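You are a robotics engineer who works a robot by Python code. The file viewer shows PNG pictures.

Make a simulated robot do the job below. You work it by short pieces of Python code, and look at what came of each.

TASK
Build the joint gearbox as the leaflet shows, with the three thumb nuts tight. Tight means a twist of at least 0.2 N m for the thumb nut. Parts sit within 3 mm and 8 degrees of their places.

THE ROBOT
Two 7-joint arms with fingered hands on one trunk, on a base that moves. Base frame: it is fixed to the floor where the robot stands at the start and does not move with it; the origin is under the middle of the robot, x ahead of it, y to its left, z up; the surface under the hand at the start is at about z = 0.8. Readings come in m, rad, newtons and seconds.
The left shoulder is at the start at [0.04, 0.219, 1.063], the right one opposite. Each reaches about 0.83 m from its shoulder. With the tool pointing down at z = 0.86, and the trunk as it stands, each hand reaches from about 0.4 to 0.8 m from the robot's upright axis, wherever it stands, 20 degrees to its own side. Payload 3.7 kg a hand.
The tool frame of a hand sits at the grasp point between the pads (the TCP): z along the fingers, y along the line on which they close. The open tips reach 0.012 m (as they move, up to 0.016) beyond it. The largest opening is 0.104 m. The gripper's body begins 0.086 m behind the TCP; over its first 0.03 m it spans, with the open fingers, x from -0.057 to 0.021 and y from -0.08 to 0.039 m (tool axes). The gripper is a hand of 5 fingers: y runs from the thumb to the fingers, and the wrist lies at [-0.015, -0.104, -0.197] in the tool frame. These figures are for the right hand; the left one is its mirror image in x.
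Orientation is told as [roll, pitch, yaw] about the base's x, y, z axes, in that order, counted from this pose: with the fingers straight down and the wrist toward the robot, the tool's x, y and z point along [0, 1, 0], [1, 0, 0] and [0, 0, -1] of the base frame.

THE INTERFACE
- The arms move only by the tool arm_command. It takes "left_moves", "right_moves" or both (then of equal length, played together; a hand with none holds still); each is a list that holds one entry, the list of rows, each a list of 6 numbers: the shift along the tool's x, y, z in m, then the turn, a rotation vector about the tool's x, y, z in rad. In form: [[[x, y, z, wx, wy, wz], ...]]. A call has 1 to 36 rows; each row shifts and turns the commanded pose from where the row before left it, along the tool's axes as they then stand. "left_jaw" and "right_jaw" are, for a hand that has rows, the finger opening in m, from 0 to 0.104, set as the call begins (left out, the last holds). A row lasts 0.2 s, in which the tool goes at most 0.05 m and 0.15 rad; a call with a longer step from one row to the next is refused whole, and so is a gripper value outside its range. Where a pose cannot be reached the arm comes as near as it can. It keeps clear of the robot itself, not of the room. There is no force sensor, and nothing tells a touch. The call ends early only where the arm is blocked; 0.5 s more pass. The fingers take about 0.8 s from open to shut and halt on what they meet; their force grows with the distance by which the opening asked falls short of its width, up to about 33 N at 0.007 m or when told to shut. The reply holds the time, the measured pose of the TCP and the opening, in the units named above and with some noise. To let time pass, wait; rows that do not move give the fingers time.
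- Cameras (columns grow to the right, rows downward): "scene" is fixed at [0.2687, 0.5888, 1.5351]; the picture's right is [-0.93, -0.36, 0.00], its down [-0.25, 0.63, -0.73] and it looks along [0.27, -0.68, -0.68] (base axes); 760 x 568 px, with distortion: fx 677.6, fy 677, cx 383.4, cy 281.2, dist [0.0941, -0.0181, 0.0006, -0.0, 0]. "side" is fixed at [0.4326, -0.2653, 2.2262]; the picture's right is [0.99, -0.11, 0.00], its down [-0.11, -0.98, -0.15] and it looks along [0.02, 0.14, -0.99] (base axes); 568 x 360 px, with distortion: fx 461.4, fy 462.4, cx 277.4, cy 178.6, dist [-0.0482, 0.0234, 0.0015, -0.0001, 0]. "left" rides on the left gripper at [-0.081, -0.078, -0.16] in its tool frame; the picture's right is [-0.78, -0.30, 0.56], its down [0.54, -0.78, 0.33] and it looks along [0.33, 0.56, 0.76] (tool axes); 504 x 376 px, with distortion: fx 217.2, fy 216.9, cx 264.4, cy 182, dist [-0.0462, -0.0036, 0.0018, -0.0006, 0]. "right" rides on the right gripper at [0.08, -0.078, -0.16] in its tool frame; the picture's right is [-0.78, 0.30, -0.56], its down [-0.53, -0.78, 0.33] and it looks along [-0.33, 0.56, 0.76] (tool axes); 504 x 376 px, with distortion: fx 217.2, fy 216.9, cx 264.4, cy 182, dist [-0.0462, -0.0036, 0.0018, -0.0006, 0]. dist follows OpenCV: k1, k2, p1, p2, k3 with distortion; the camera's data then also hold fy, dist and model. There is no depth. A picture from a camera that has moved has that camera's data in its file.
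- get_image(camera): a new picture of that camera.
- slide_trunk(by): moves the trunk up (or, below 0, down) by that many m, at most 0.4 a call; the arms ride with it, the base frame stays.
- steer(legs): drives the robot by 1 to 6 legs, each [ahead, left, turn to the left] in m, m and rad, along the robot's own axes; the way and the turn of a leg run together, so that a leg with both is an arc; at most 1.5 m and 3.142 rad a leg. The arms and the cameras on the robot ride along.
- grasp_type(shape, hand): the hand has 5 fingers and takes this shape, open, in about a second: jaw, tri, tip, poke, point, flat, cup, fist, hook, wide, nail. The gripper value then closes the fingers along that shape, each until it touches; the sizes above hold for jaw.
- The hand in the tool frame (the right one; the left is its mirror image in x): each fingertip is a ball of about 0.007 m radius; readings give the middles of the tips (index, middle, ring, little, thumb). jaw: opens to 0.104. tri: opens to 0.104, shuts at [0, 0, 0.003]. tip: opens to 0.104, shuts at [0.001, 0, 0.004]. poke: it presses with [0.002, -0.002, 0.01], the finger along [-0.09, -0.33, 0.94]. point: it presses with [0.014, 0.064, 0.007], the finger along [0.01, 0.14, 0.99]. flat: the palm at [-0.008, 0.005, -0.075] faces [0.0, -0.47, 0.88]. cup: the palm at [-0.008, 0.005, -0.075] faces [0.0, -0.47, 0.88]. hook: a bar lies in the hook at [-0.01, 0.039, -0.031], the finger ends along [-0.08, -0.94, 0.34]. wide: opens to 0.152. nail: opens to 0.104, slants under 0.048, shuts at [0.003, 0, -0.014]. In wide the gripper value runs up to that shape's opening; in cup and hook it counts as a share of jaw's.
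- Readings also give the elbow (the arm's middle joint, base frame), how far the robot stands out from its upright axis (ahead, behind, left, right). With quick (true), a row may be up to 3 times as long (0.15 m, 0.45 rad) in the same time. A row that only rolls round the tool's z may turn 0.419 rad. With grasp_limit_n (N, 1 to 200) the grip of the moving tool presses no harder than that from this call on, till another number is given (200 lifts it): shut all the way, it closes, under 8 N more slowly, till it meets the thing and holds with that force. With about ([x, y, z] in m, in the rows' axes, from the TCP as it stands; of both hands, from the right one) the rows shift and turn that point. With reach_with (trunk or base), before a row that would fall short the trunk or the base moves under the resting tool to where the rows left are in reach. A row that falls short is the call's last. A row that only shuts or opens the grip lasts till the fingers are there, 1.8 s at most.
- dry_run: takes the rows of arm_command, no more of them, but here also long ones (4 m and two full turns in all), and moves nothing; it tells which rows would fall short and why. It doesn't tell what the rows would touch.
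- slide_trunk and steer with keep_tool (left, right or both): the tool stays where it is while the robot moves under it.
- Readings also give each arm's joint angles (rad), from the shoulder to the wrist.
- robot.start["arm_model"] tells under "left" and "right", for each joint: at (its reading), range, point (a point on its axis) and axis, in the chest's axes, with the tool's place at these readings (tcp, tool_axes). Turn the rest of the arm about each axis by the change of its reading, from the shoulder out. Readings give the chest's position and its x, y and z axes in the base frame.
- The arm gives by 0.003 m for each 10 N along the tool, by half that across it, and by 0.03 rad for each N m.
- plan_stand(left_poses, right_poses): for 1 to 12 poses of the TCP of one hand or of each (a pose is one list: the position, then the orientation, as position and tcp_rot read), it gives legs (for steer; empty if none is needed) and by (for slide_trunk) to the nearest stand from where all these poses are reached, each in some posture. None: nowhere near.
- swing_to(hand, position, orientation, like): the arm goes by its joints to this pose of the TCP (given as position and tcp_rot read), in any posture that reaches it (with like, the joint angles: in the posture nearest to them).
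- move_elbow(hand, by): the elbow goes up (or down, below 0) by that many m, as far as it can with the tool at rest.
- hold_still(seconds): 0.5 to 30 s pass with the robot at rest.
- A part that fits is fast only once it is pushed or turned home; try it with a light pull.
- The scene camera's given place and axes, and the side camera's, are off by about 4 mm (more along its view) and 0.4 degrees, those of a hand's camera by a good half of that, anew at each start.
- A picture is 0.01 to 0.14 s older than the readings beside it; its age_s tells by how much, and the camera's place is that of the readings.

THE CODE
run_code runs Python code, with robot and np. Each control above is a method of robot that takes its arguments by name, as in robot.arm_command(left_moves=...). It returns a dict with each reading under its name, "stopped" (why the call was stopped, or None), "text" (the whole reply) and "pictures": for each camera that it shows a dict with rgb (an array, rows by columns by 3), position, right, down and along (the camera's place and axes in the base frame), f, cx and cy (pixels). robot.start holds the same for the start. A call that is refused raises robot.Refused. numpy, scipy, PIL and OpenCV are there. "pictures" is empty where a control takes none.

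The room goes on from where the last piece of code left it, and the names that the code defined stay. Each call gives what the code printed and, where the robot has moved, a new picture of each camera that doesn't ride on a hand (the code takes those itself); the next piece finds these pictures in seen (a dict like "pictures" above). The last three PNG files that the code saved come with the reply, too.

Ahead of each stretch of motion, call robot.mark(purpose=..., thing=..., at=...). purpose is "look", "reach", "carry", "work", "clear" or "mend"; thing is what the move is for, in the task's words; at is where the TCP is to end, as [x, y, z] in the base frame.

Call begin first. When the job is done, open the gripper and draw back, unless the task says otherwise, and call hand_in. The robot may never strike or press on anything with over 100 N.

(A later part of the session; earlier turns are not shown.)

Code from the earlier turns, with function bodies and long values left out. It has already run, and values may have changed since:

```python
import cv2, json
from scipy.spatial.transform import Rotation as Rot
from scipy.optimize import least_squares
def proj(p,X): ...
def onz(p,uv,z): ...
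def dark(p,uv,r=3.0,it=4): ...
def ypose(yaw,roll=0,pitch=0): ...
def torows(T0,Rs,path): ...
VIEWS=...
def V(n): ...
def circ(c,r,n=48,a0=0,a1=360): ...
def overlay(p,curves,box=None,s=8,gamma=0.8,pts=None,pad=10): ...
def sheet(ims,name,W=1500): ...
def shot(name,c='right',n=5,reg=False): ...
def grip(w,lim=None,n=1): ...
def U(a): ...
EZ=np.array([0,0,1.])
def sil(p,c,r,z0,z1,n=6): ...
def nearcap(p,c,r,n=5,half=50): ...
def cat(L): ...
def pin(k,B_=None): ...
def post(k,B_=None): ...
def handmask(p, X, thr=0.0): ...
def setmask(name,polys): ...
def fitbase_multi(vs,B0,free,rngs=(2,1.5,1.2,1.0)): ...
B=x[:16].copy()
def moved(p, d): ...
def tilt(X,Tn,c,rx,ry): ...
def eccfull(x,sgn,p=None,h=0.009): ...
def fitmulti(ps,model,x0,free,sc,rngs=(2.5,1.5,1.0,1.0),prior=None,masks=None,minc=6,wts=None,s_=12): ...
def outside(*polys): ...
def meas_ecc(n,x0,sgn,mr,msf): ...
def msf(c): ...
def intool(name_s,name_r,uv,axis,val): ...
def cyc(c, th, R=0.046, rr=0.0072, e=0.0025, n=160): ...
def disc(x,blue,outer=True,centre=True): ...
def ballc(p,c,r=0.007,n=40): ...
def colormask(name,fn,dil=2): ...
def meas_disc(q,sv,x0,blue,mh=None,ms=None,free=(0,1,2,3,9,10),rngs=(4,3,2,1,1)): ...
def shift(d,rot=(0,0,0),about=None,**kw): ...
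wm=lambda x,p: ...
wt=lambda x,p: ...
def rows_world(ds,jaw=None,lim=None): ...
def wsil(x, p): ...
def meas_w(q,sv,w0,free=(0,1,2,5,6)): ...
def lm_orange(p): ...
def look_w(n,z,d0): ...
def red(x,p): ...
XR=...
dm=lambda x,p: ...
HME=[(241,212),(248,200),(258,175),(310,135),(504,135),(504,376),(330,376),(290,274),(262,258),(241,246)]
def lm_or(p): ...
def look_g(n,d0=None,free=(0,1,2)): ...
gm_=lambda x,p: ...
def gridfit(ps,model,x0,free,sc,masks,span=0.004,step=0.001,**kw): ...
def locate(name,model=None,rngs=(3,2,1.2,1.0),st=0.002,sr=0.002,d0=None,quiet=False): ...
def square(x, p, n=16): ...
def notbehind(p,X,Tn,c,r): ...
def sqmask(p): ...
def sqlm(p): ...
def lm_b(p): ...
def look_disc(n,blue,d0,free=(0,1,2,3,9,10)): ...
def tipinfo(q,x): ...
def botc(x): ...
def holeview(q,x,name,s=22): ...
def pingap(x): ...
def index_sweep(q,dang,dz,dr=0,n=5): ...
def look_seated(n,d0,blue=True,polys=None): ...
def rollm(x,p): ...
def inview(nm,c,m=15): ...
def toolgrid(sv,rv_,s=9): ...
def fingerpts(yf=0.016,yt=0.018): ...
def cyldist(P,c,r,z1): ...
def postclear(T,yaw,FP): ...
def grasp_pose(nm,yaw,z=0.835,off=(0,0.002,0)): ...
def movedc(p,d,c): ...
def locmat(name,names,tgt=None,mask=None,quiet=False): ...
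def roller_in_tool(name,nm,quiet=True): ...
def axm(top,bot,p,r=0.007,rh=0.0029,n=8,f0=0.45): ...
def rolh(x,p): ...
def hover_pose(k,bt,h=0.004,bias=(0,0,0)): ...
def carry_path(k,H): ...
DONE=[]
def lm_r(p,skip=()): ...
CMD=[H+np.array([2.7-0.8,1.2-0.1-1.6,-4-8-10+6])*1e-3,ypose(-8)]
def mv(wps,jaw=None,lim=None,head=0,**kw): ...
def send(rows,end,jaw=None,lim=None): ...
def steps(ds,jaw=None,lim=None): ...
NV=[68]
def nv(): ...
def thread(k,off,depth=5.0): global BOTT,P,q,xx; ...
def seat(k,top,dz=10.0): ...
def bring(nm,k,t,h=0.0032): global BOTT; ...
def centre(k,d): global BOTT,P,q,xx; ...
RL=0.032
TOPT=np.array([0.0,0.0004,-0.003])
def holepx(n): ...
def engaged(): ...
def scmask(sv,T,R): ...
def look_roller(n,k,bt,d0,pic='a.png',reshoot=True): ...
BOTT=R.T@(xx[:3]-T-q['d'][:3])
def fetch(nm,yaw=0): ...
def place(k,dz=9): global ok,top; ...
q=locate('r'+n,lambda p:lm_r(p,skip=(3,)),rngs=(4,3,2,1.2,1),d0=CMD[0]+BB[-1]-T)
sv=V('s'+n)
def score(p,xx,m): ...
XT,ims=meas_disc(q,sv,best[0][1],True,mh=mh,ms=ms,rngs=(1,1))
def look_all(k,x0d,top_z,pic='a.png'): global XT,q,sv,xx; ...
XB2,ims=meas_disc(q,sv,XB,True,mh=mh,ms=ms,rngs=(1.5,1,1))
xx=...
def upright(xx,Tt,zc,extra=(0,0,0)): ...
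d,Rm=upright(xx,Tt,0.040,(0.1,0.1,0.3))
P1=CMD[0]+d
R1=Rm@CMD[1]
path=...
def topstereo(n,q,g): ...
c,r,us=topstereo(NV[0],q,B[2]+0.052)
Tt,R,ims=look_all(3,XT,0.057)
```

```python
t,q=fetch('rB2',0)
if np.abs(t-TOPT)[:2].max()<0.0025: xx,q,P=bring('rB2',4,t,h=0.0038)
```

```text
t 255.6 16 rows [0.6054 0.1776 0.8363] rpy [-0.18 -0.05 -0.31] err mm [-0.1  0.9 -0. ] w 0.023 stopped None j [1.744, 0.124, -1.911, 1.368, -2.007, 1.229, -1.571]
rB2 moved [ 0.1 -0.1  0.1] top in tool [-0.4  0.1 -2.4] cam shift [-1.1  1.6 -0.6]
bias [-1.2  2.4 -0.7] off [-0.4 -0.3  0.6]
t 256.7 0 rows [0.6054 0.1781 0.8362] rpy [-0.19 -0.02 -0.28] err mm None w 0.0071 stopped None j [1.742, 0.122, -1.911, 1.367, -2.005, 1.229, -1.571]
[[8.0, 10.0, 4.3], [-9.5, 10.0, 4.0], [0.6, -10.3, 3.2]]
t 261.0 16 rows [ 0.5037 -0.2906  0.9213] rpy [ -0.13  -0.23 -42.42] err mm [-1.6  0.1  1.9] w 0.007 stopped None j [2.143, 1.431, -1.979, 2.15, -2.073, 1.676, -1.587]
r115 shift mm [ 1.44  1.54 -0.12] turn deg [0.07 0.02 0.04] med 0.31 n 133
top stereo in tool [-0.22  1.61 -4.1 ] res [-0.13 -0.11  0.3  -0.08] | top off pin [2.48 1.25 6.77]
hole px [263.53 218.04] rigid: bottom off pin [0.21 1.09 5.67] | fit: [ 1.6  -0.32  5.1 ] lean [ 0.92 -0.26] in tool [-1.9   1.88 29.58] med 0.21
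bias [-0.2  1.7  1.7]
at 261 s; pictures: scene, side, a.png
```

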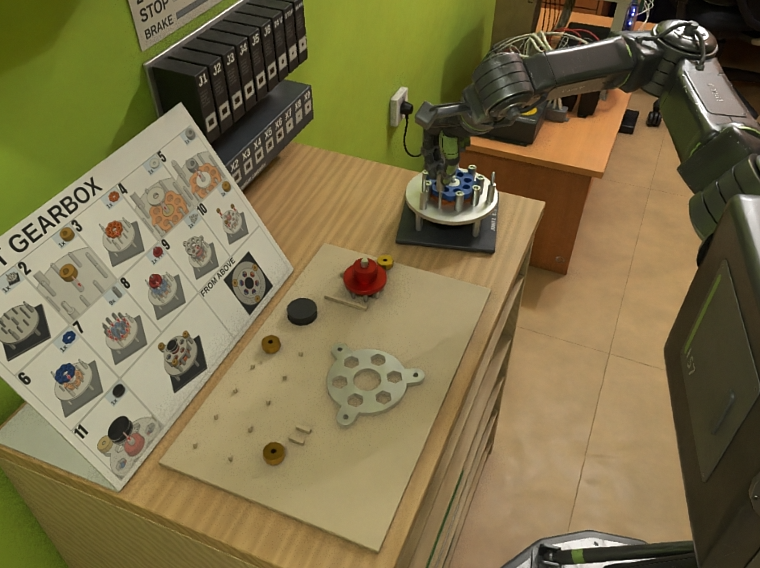

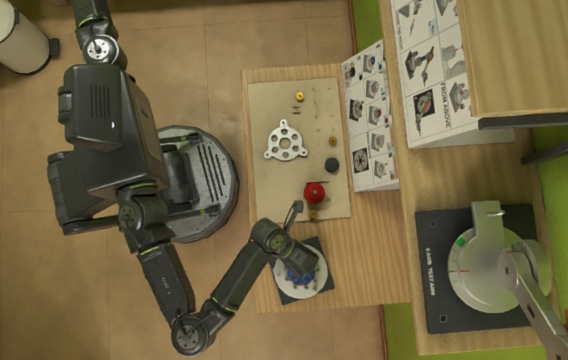

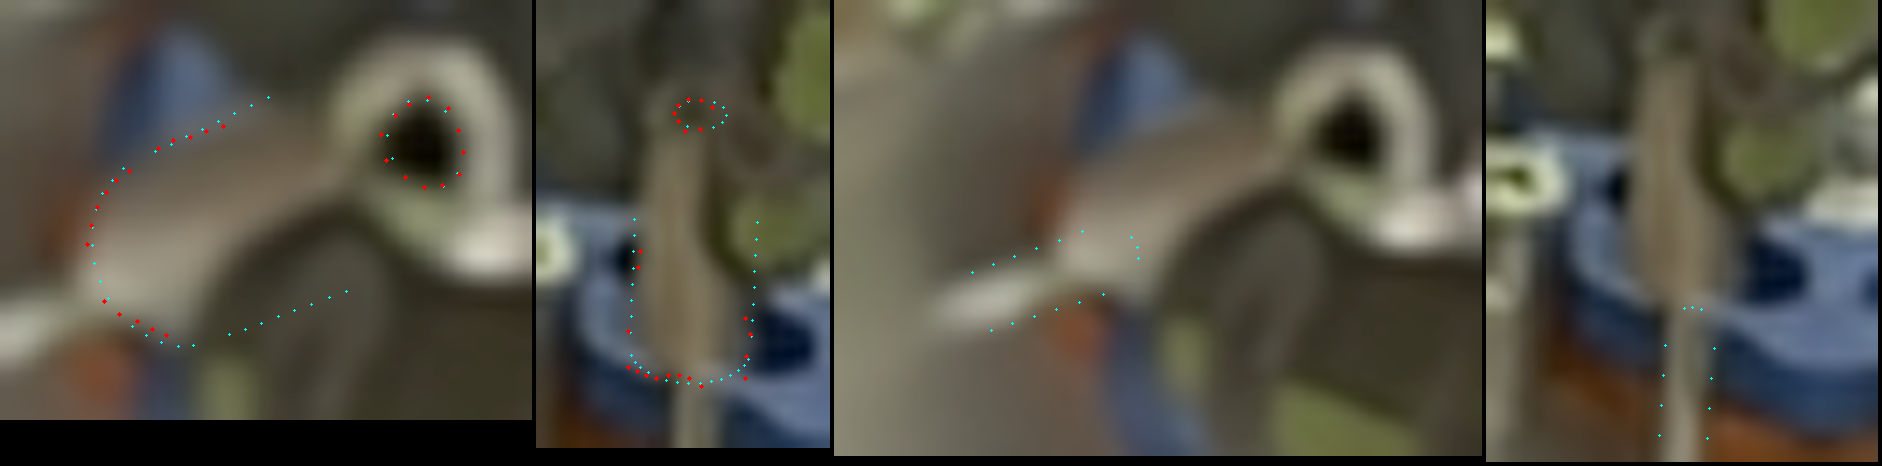

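```python
BOTT[2]=0.0289
centre(4,(-1.4,0.2,-3.6))
sheet([q['fitimg'](5)],'b.png')
```

```text
t 261.5 1 rows [ 0.5023 -0.2894  0.9165] rpy [ -0.01  -0.18 -42.36] err mm [-1.6  1.1  0.7] w 0.007 stopped None j [2.136, 1.438, -1.983, 2.162, -2.08, 1.672, -1.578]
r116 shift mm [0.41 0.53 0.73] turn deg [0.04 0.02 0.02] med 0.2 n 123
top stereo in tool [ 0.05  1.32 -4.61] res [-0.09 -0.08  0.22 -0.06] | top off pin [0.05 1.78 3.39]
hole px [263.5  218.02] rigid: bottom off pin [-0.78 -0.11  1.88] | fit: [-0.41  0.3   1.84] lean [ 0.61 -0.17] in tool [-1.35  1.87 28.94] med 0.14
bias [-1.2  1.6  1.4]
at 262 s; pictures: scene, side, a.png, b.png
```

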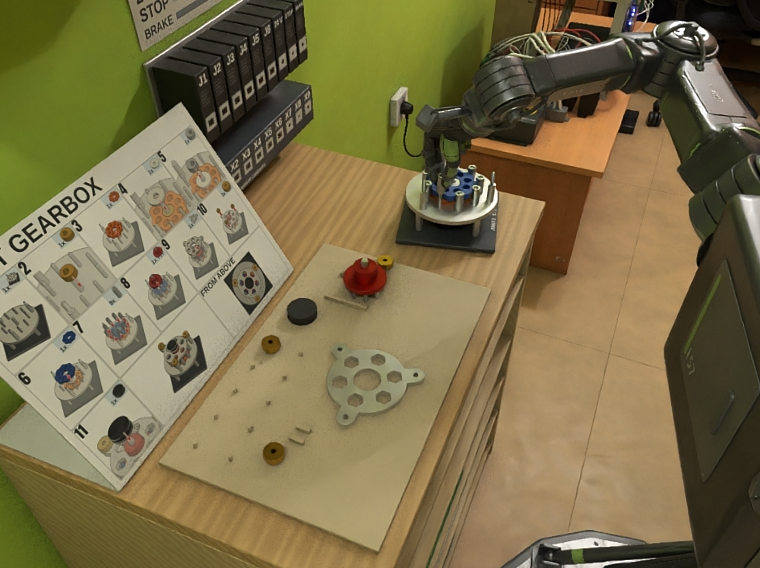

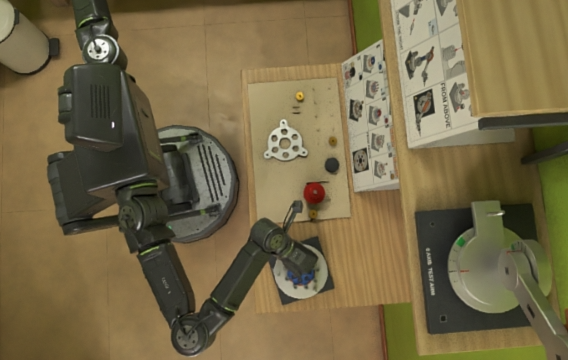

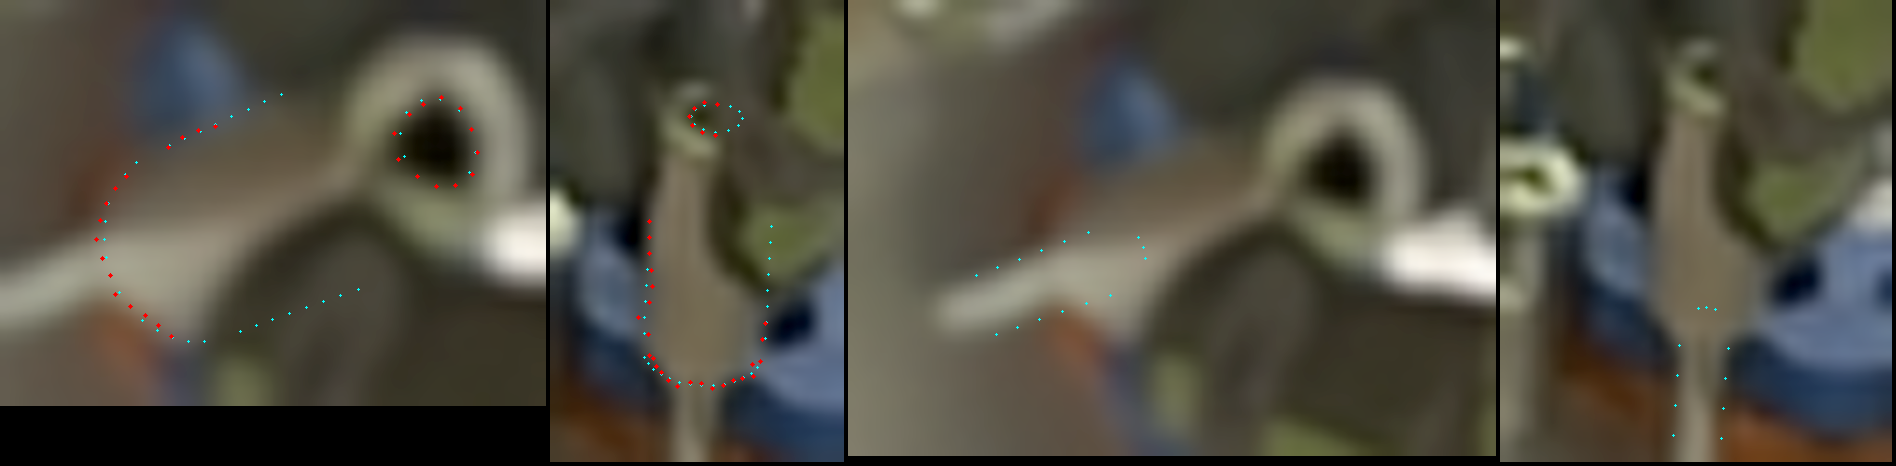

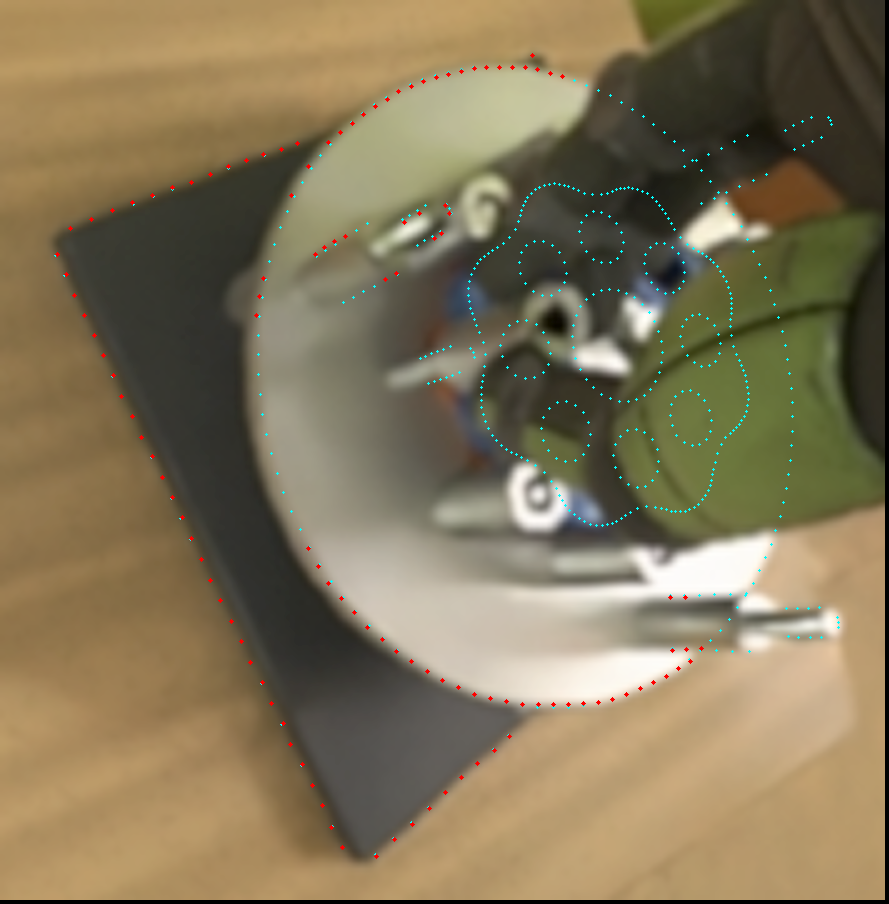

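```python
thread(4,(-0.4,0.1,1.9),depth=5.0);ok,top=engaged()
```

```text
t 262.8 5 rows [ 0.5024 -0.2896  0.9102] rpy [  0.03  -0.22 -42.49] err mm [-1.9  1.   1.3] w 0.0084 stopped None j [2.121, 1.442, -1.99, 2.166, -2.094, 1.658, -1.567]
r117 shift mm [0.57 0.85 0.29] turn deg [0.03 0.01 0.04] med 0.31 n 122
top stereo in tool [ 1.51  0.92 -6.31] res [-0.37 -0.32  0.86 -0.23] | top off pin [ 1.    3.24 -1.65]
hole px [263.43 217.44] rigid: bottom off pin [-0.12  0.42 -4.9 ] | fit: [-0.36  0.02 -4.6 ] lean [1.43 0.78] in tool [-1.81  1.96 28.65] med 0.2
bias [-1.3  1.8  1.6]
engaged True [-0.07 -0.58] [-0.1  0.4 -4.9]
at 263 s; pictures: scene, side, a.png
```

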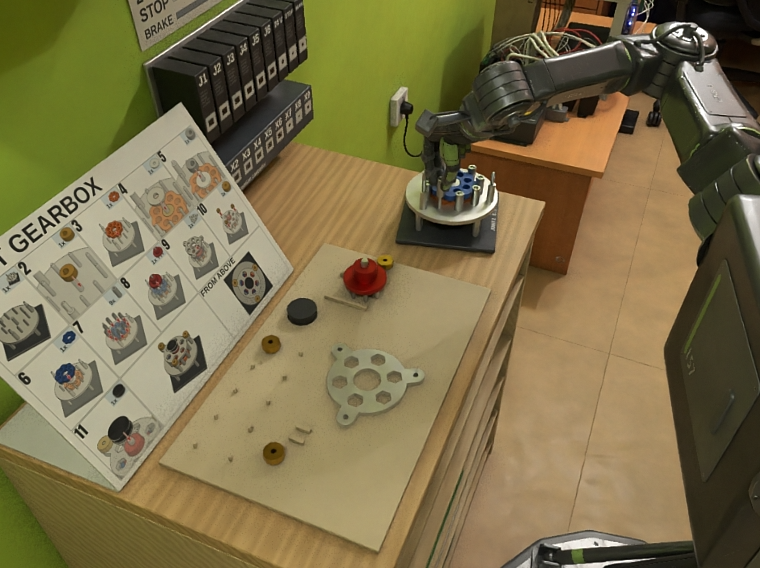

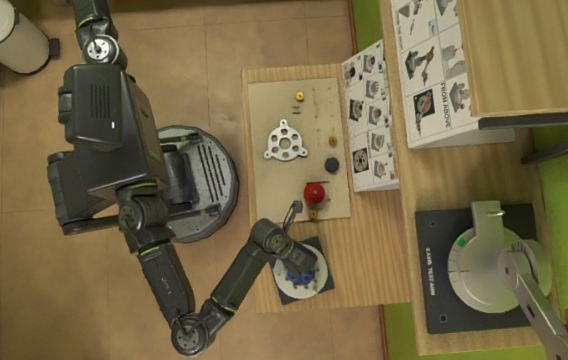

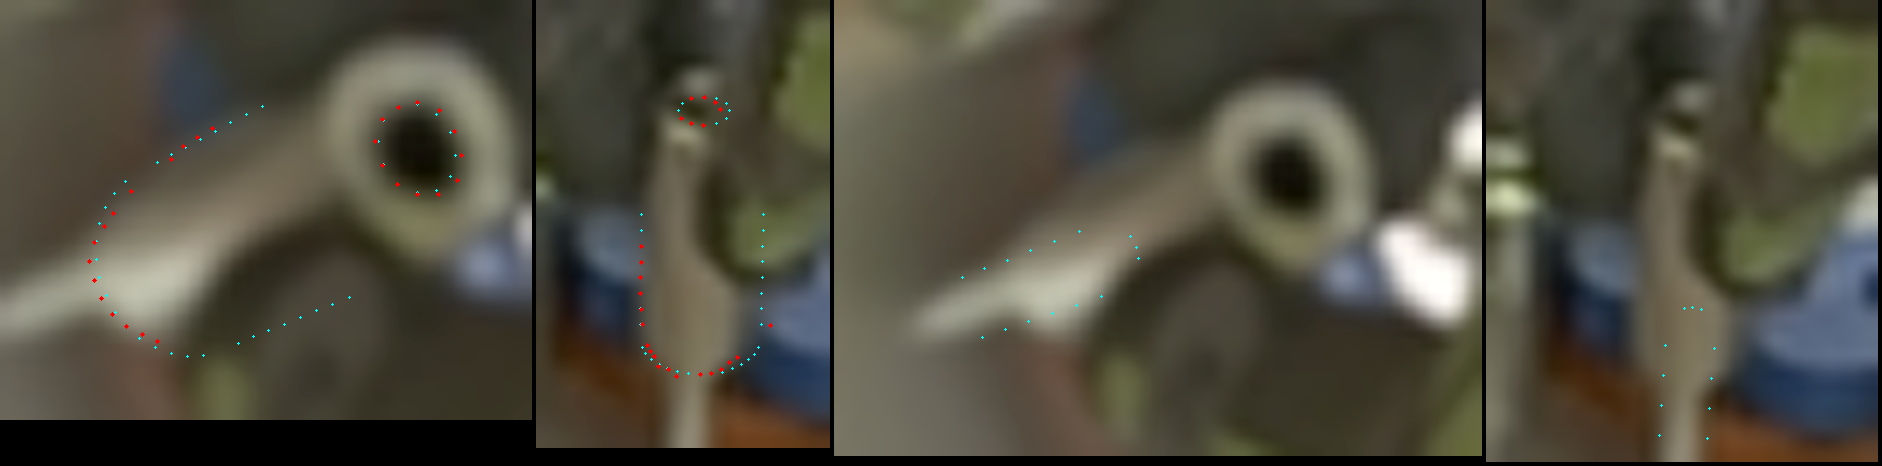

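```python
steps([(0,0.2,-2),(-0.2,0,-2.6),(-0.3,-0.2,-2.6),(-0.2,-0.2,-1.8)])
Tt,R,ims=look_all(4,XT,0.057);print(holepx(NV[0]));sheet(ims,'a.png',1900)
```

```text
t 264.0 4 rows [ 0.502  -0.2901  0.9007] rpy [ -0.11  -0.29 -42.42] err mm [-1.5  0.8  0.8] w 0.0085 stopped None j [2.098, 1.445, -2.0, 2.173, -2.115, 1.639, -1.552]
r118 shift mm [ 0.44  1.69 -0.35] turn deg [0.03 0.02 0.02] med 0.25 n 112
TCP off pin [-1.2  3.2 43.3] bias [-1.1  2.5  0.5]
[263.414  217.6234]
at 264 s; pictures: scene, side, a.png
```

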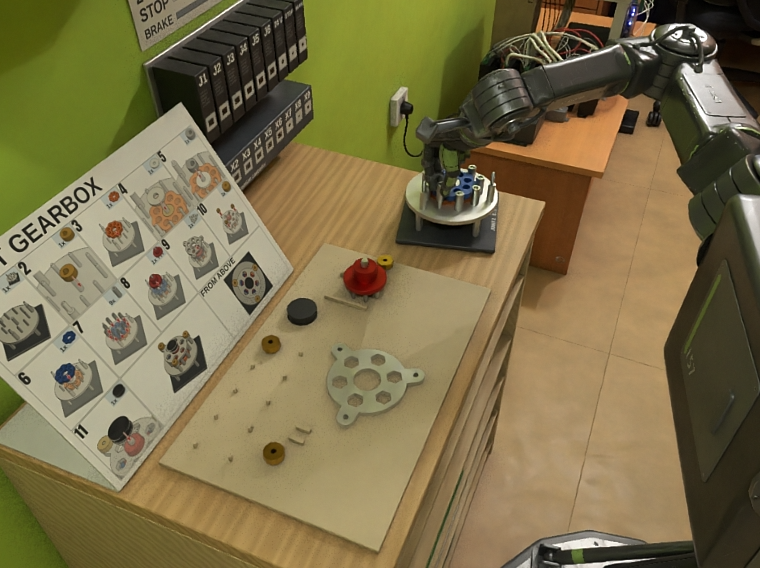

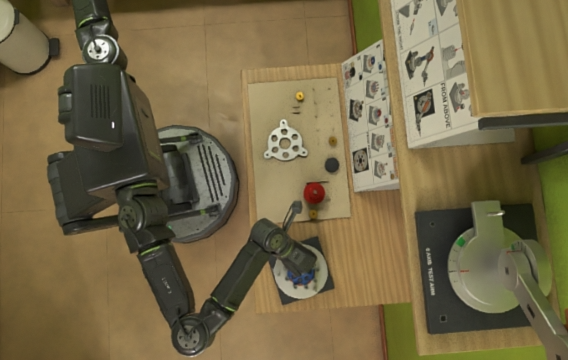

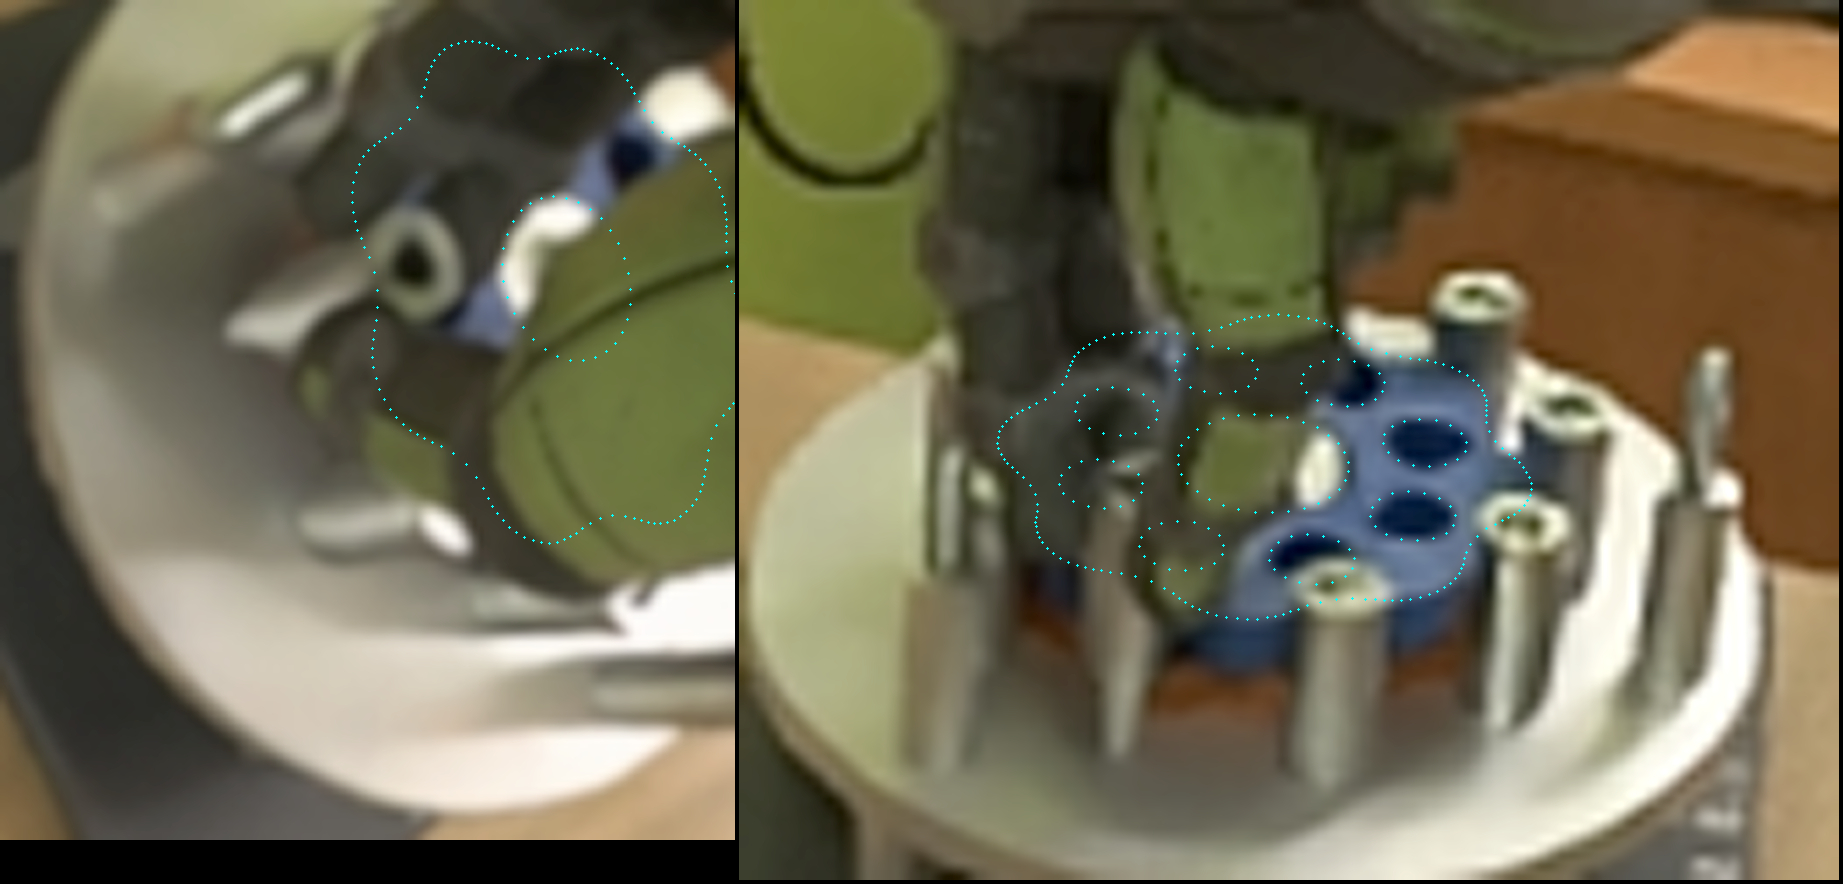

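```python
robot.mark(purpose='clear',thing='roller',at=[float(v) for v in CMD[0]])
grip(0.022);DONE.append(4)
n=nv();shot('r'+n);shot('s'+n,'scene',10);sv=V('s'+n);print(n,np.round(XR,4))
cR=np.r_[XR[:2],0.825]
L=[]
for nm in VIEWS:
    if nm[0]=='r' and inview(nm,cR,10):
        p=V(nm);d=cR-p['position'];L.append((nm,round(np.linalg.norm(d),3),round(np.degrees(np.arctan2(-d[2],np.hypot(*d[:2])))),np.round(proj(p,cR)[0]).tolist()))
print(L)
sheet([overlay(sv,[circ(pin(4)+EZ*RL,0.007,24)[0]],(405,140,505,220),9),overlay(sv,[],(330,250,400,312),14,gamma=0.7)],'a.png',1900)
```

```text
t 265.3 0 rows [ 0.5019 -0.29    0.9009] rpy [ -0.08  -0.3  -42.43] err mm None w 0.0232 stopped None j [2.098, 1.447, -2.0, 2.173, -2.115, 1.639, -1.552]
119 [ 0.5643 -0.1116  0.8359  0.0331  0.858   0.0174  0.8694  0.0055  0.8339]
[('r0', np.float64(0.462), 70, [124.0, 182.0]), ('r1', np.float64(0.448), 76, [181.0, 254.0]), ('r2', np.float64(0.275), 48, [300.0, 286.0]), ('r3', np.float64(0.22), 46, [306.0, 274.0]), ('r3b', np.float64(0.22), 46, [306.0, 274.0]), ('r4', np.float64(0.219), 45, [308.0, 277.0]), ('r5', np.float64(0.332), 54, [42.0, 106.0]), ('r6', np.float64(0.313), 50, [46.0, 83.0]), ('r7', np.float64(0.312), 50, [48.0, 83.0]), ('r8', np.float64(0.308), 49, [47.0, 78.0]), ('r9', np.float64(0.287), 46, [40.0, 57.0]), ('r10', np.float64(0.287), 46, [44.0, 58.0]), ('r11', np.float64(0.469), 25, [413.0, 327.0]), ('r11b', np.float64(0.469), 25, [413.0, 327.0]), ('r12', np.float64(0.455), 22, [431.0, 330.0]), ('r13', np.float64(0.456), 21, [432.0, 330.0]), ('r14', np.float64(0.457), 22, [426.0, 331.0]), ('r15', np.float64(0.457), 22, [424.0, 330.0]), ('r16', np.float64(0.464), 20, [415.0, 218.0]), ('r17', np.float64(0.462), 20, [417.0, 218.0]), ('r18', np.float64(0.471), 22, [406.0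, 221.0]), ('r20', np.float64(0.265), 55, [135.0, 343.0]), ('r21', np.float64(0.261), 55, [164.0, 308.0]), ('r22', np.float64(0.255), 55, [194.0, 269.0]), ('r23', np.float64(0.253), 54, [236.0, 218.0]), ('r24', np.float64(0.308), 38, [312.0, 170.0]), ('r25', np.float64(0.293), 34, [325.0, 163.0]), ('r26', np.float64(0.279), 29, [339.0, 154.0]), ('r27', np.float64(0.278), 29, [340.0, 155.0]), ('r28', np.float64(0.294), 34, [322.0, 164.0]), ('r29', np.float64(0.294), 34, [322.0, 164.0]), ('r30', np.float64(0.291), 33, [328.0, 160.0]), ('r31', np.float64(0.291), 32, [329.0, 160.0]), ('r32', np.float64(0.298), 34, [321.0, 164.0]), ('r33', np.float64(0.34), 50, [63.0, 124.0]), ('r34', np.float64(0.336), 50, [64.0, 124.0]), ('r35', np.float64(0.33), 49, [61.0, 119.0]), ('r36', np.float64(0.319), 47, [56.0, 110.0]), ('r37', np.float64(0.246), 62, [236.0, 308.0]), ('r38', np.float64(0.198), 54, [270.0, 324.0]), ('r39', np.float64(0.195), 53, [271.0, 322.0]), ('r40', np.float64(0.308), 53, [33.0, 97.0]), ('r41', np.float64(0.302), 51, [41.0, 88.0]), ('r42', np.float64(0.29), 49, [35.0, 77.0]), ('r43', np.float64(0.286), 49, [36.0, 76.0]), ('r44', np.float64(0.221), 60, [156.0, 144.0]), ('r45', np.float64(0.188), 56, [158.0, 126.0]), ('r45b', np.float64(0.188), 56, [158.0, 126.0]), ('r46', np.float64(0.188), 56, [159.0, 127.0]), ('r61', np.float64(0.302), 38, [345.0, 309.0]), ('r62', np.float64(0.293), 36, [354.0, 315.0]), ('r63', np.float64(0.293), 36, [354.0, 315.0]), ('r64', np.float64(0.321), 54, [97.0, 103.0]), ('r65', np.float64(0.314), 54, [95.0, 102.0]), ('r66', np.float64(0.309), 53, [96.0, 98.0]), ('r67', np.float64(0.3), 52, [95.0, 92.0]), ('r68', np.float64(0.307), 52, [95.0, 94.0]), ('r71', np.float64(0.331), 50, [76.0, 81.0]), ('r72', np.float64(0.324), 50, [75.0, 78.0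]), ('r73', np.float64(0.316), 48, [75.0, 70.0]), ('r74', np.float64(0.333), 31, [377.0, 325.0]), ('r75', np.float64(0.331), 31, [375.0, 325.0]), ('r76', np.float64(0.36), 45, [107.0, 55.0]), ('r77', np.float64(0.361), 44, [108.0, 54.0]), ('r78', np.float64(0.356), 44, [109.0, 50.0]), ('r79', np.float64(0.353), 42, [108.0, 44.0]), ('r82', np.float64(0.345), 48, [19.0, 65.0]), ('r83', np.float64(0.343), 48, [20.0, 65.0]), ('r84', np.float64(0.339), 47, [18.0, 59.0]), ('r85', np.float64(0.334), 46, [16.0, 53.0]), ('r86', np.float64(0.371), 27, [397.0, 337.0]), ('r87', np.float64(0.368), 27, [396.0, 337.0]), ('r88', np.float64(0.319), 53, [191.0, 283.0]), ('r89', np.float64(0.315), 53, [199.0, 273.0]), ('r90', np.float64(0.311), 52, [265.0, 184.0]), ('r91', np.float64(0.304), 51, [298.0, 138.0]), ('r99', np.float64(0.298), 58, [10.0, 132.0]), ('r100', np.float64(0.3), 58, [10.0, 130.0]), ('r105', np.float64(0.293), 61, [54.0, 138.0]), ('r106', np.float64(0.292), 60, [55.0, 136.0]), ('r107', np.float64(0.287), 59, [54.0, 132.0]), ('r108', np.float64(0.278), 58, [50.0, 125.0]), ('r109', np.float64(0.279), 59, [51.0, 128.0]), ('r110', np.float64(0.282), 59, [51.0, 131.0]), ('r111', np.float64(0.285), 57, [52.0, 140.0]), ('r112', np.float64(0.283), 56, [53.0, 138.0]), ('r113', np.float64(0.411), 25, [413.0, 346.0]), ('r114', np.float64(0.411), 25, [413.0, 347.0])]
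at 265 s; pictures: scene, side, a.png
```

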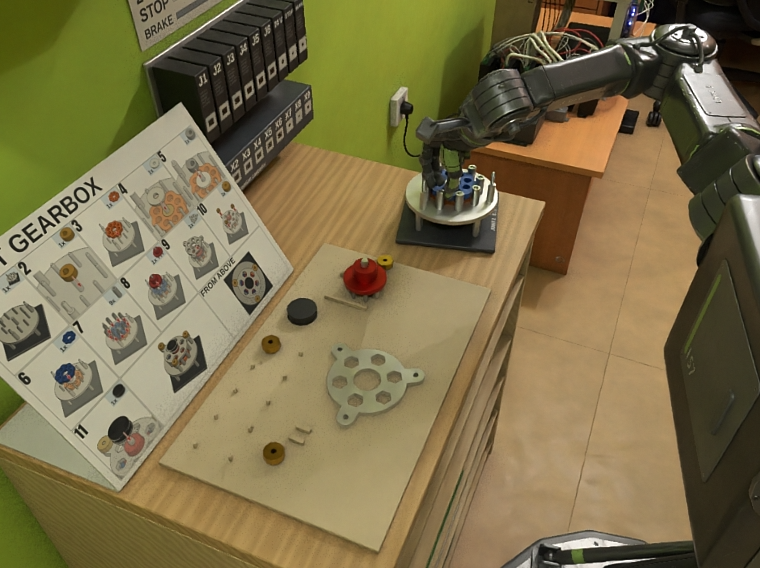

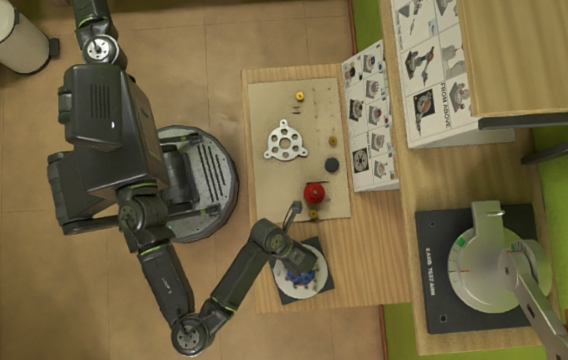

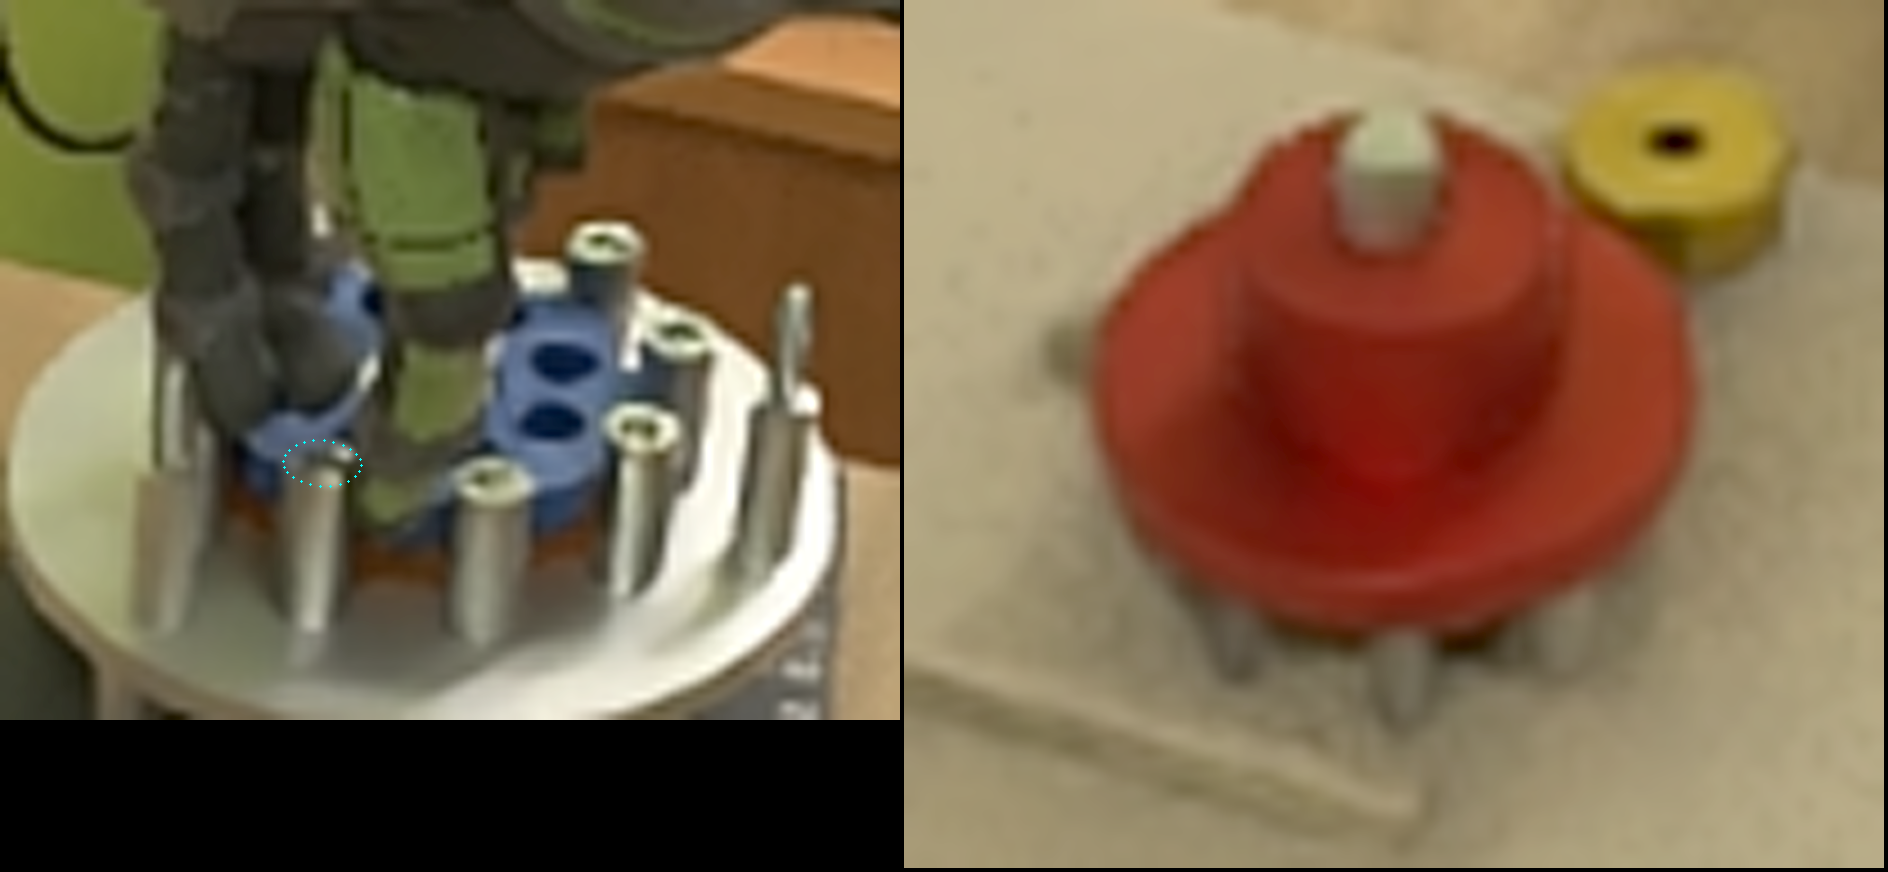

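```python
def redpins(x,p,ks=range(8)):
    # x: cx,cy,phase,Rp,rp,ztip
    L=[]
    for k in ks:
        c=np.r_[x[0],x[1],0]+x[3]*U(x[2]+45*k);L.append(sil(p,c,x[4],x[5]+0.003,x[5]+0.014,6));L.append(nearcap(p,np.r_[c[:2],x[5]+0.0005],x[4]*0.7,5,50))
    return cat(L)
def vis(p,X,x=XR):
    uv=proj(p,X);c=cv2.convexHull(np.vstack([proj(p,circ([x[0],x[1],z],x[3]+0.0008,40)[0]) for z in (x[2],x[2]-0.0072)]).astype(np.float32))
    return np.array([cv2.pointPolygonTest(c,(float(u),float(v)),False)<0 for u,v in uv])
for u in [(330+(1232-904)/14,250+660/14),(330+(1402-904)/14,250+705/14),(330+(1562-904)/14,250+655/14)]:
    c=onz(sv,np.array(u)-0.5,0.808)-np.r_[XR[:2],0];print(np.round(c*1e3,1),np.hypot(*c[:2]),np.degrees(np.arctan2(c[1],c[0]))%45)
ims=[]
for nm in ['r27','r30','r61','r45','r38','r4','r73']:
    p=V(nm);u=proj(p,np.r_[XR[:2],0.83])[0].astype(int);h=int(0.05*217/np.linalg.norm(cR-p['position'])*1.15)
    ims.append(overlay(p,[],(max(u[0]-h,0),max(u[1]-h,0),min(u[0]+h,504),min(u[1]+h,376)),max(3,int(230/h)),gamma=0.6))
sheet(ims,'a.png',1900)
```

```text
[ 11.   22.3 808. ] 0.024846945077313477 18.653960583580556
[ -9.  22. 808.] 0.0238140181656586 22.196027800060975
[-22.5   8.5 808. ] 0.02402020394509935 24.259861725507363
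at 265 s; pictures: a.png
```

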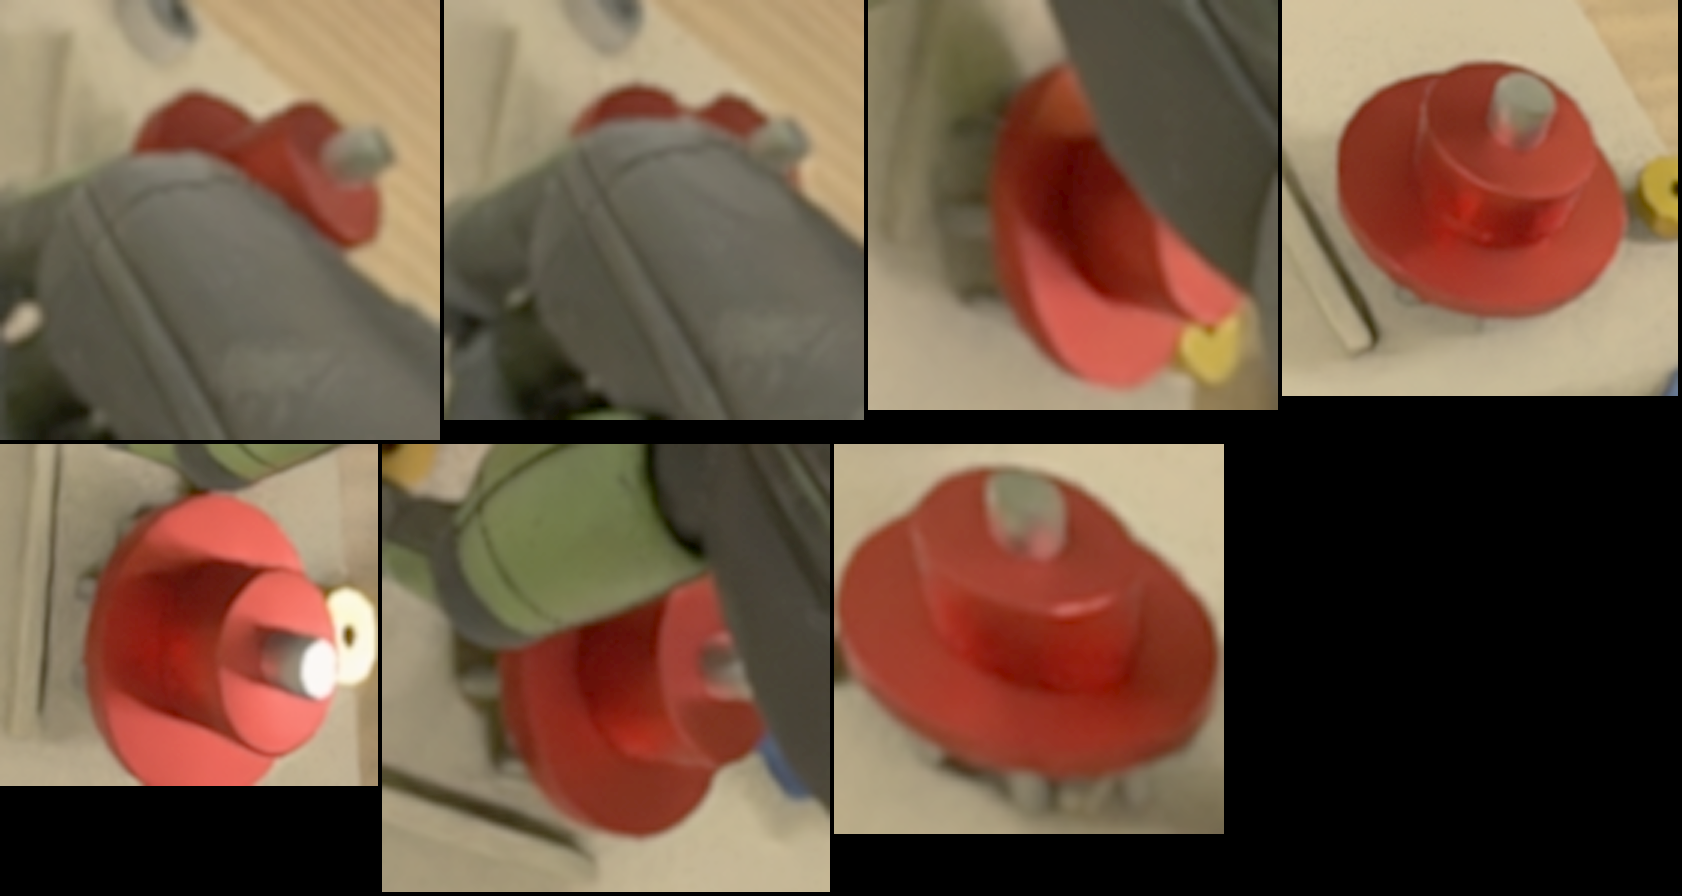

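```python
xr,m,ims0=fitmulti([sv],red,XR,(0,1),[1e-3]*9,rngs=(1.5,1,1),s_=10);print(np.round(xr*1e3,2),m)
def mk(p):
    c=cv2.convexHull(np.vstack([proj(p,circ([XR[0],XR[1],z],XR[3]+0.0008,40)[0]) for z in (XR[2],XR[2]-0.0072)]).astype(np.float32))
    return outside(c.reshape(-1,2))
out=[]
for nm in ['s119','s60','r73','r4','r61','r38']:
    p=V(nm);xx=xr.copy()
    if nm[0]=='r':
        xx,m,_=fitmulti([p],red,xr,(0,1),[1e-3]*9,rngs=(3,2,1,1),s_=2,masks=[outside(HME)])
    c=cv2.convexHull(np.vstack([proj(p,circ([xx[0],xx[1],z],XR[3]+0.0008,40)[0]) for z in (XR[2],XR[2]-0.0072)]).astype(np.float32));mm=outside(c.reshape(-1,2))
    x0=np.array([xx[0],xx[1],21.0,0.0256,0.003,0.8058])
    y,m,ims=fitmulti([p],redpins,x0,(2,4),[1e-3,1e-3,1,1e-3,1e-3,1e-3],rngs=(1.5,1,1),masks=[mm],minc=4,s_=12 if nm[0]=='s' else 8)
    print(nm,np.round((xx[:2]-xr[:2])*1e3,1),round(y[2],1),round(y[4]*1e3,2),round(m,2));out+=ims
sheet(out,'a.png',1900)
```

```text
[ 564.81 -111.39  835.86   33.1   857.99   17.43  869.4     5.49  833.94] 0.24097021931579465
s119 [0. 0.] 22.0 3.09 0.26
s60 [0. 0.] 21.7 3.1 0.29
r73 [-0.  -1.1] 21.8 2.79 0.3
r4 [ 4.5 -1.6] 20.9 1.8 0.25
numpy/_core/fromnumeric.py:3860: RuntimeWarning: Mean of empty slice.
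  return _methods._mean(a, axis=axis, dtype=dtype,
numpy/_core/_methods.py:144: RuntimeWarning: invalid value encountered in scalar divide
  ret = ret.dtype.type(ret / rcount)
r61 [0. 0.] 23.2 2.15 0.23
r38 [ 0.4 -0.7] 19.2 2.53 0.11
at 265 s; pictures: a.png
```

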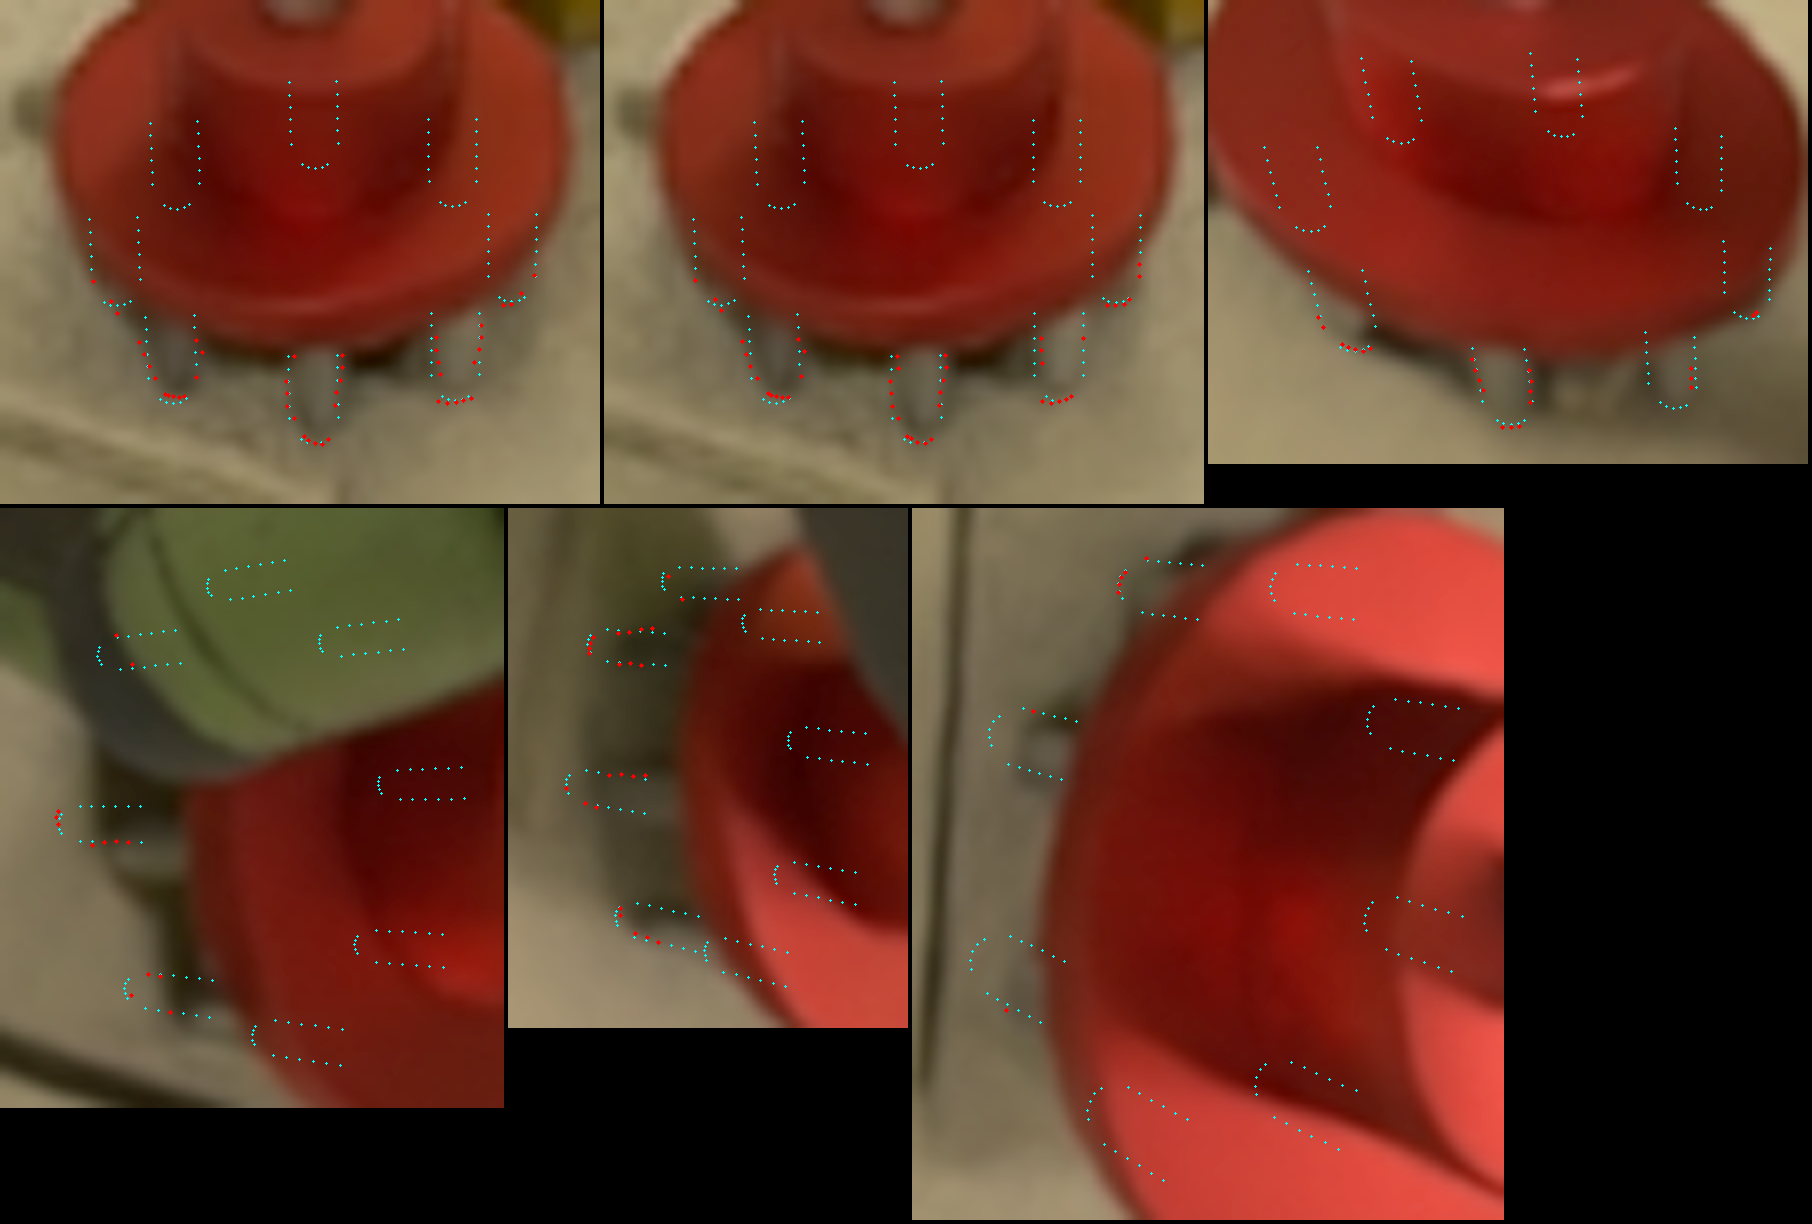

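```python
XR=xr.copy();PH=21.8
YG=-19.4;HUBT=np.array([0,0.0008,-0.0055])   # hub top in tool
G=np.r_[XR[:2],XR[4]]-ypose(YG)@HUBT-np.array([-0.001,0.0012,0.0])
robot.mark(purpose='reach',thing='red carrier',at=[float(v) for v in G])
S=CMD[0];y0=-42
steps([(0,0,4),(0,0,11)])  if False else None
mv([(np.r_[S[:2],0.945],y0),(np.r_[G[:2],0.93],YG),(G+[0,0,0.03],YG)],vend=0.012,acc=0.016,rnd=0.026,dry=None) if False else None
FPo=fingerpts(0.032,0.033)
print([round(postclear(S+[0,0,dz],y0,FPo)*1e3,1) for dz in (0,0.01,0.02,0.03)])
```

```text
[np.float64(14.0), np.float64(16.8), np.float64(16.9), np.float64(19.9)]
at 265 s; pictures: none, as the robot has not moved
```

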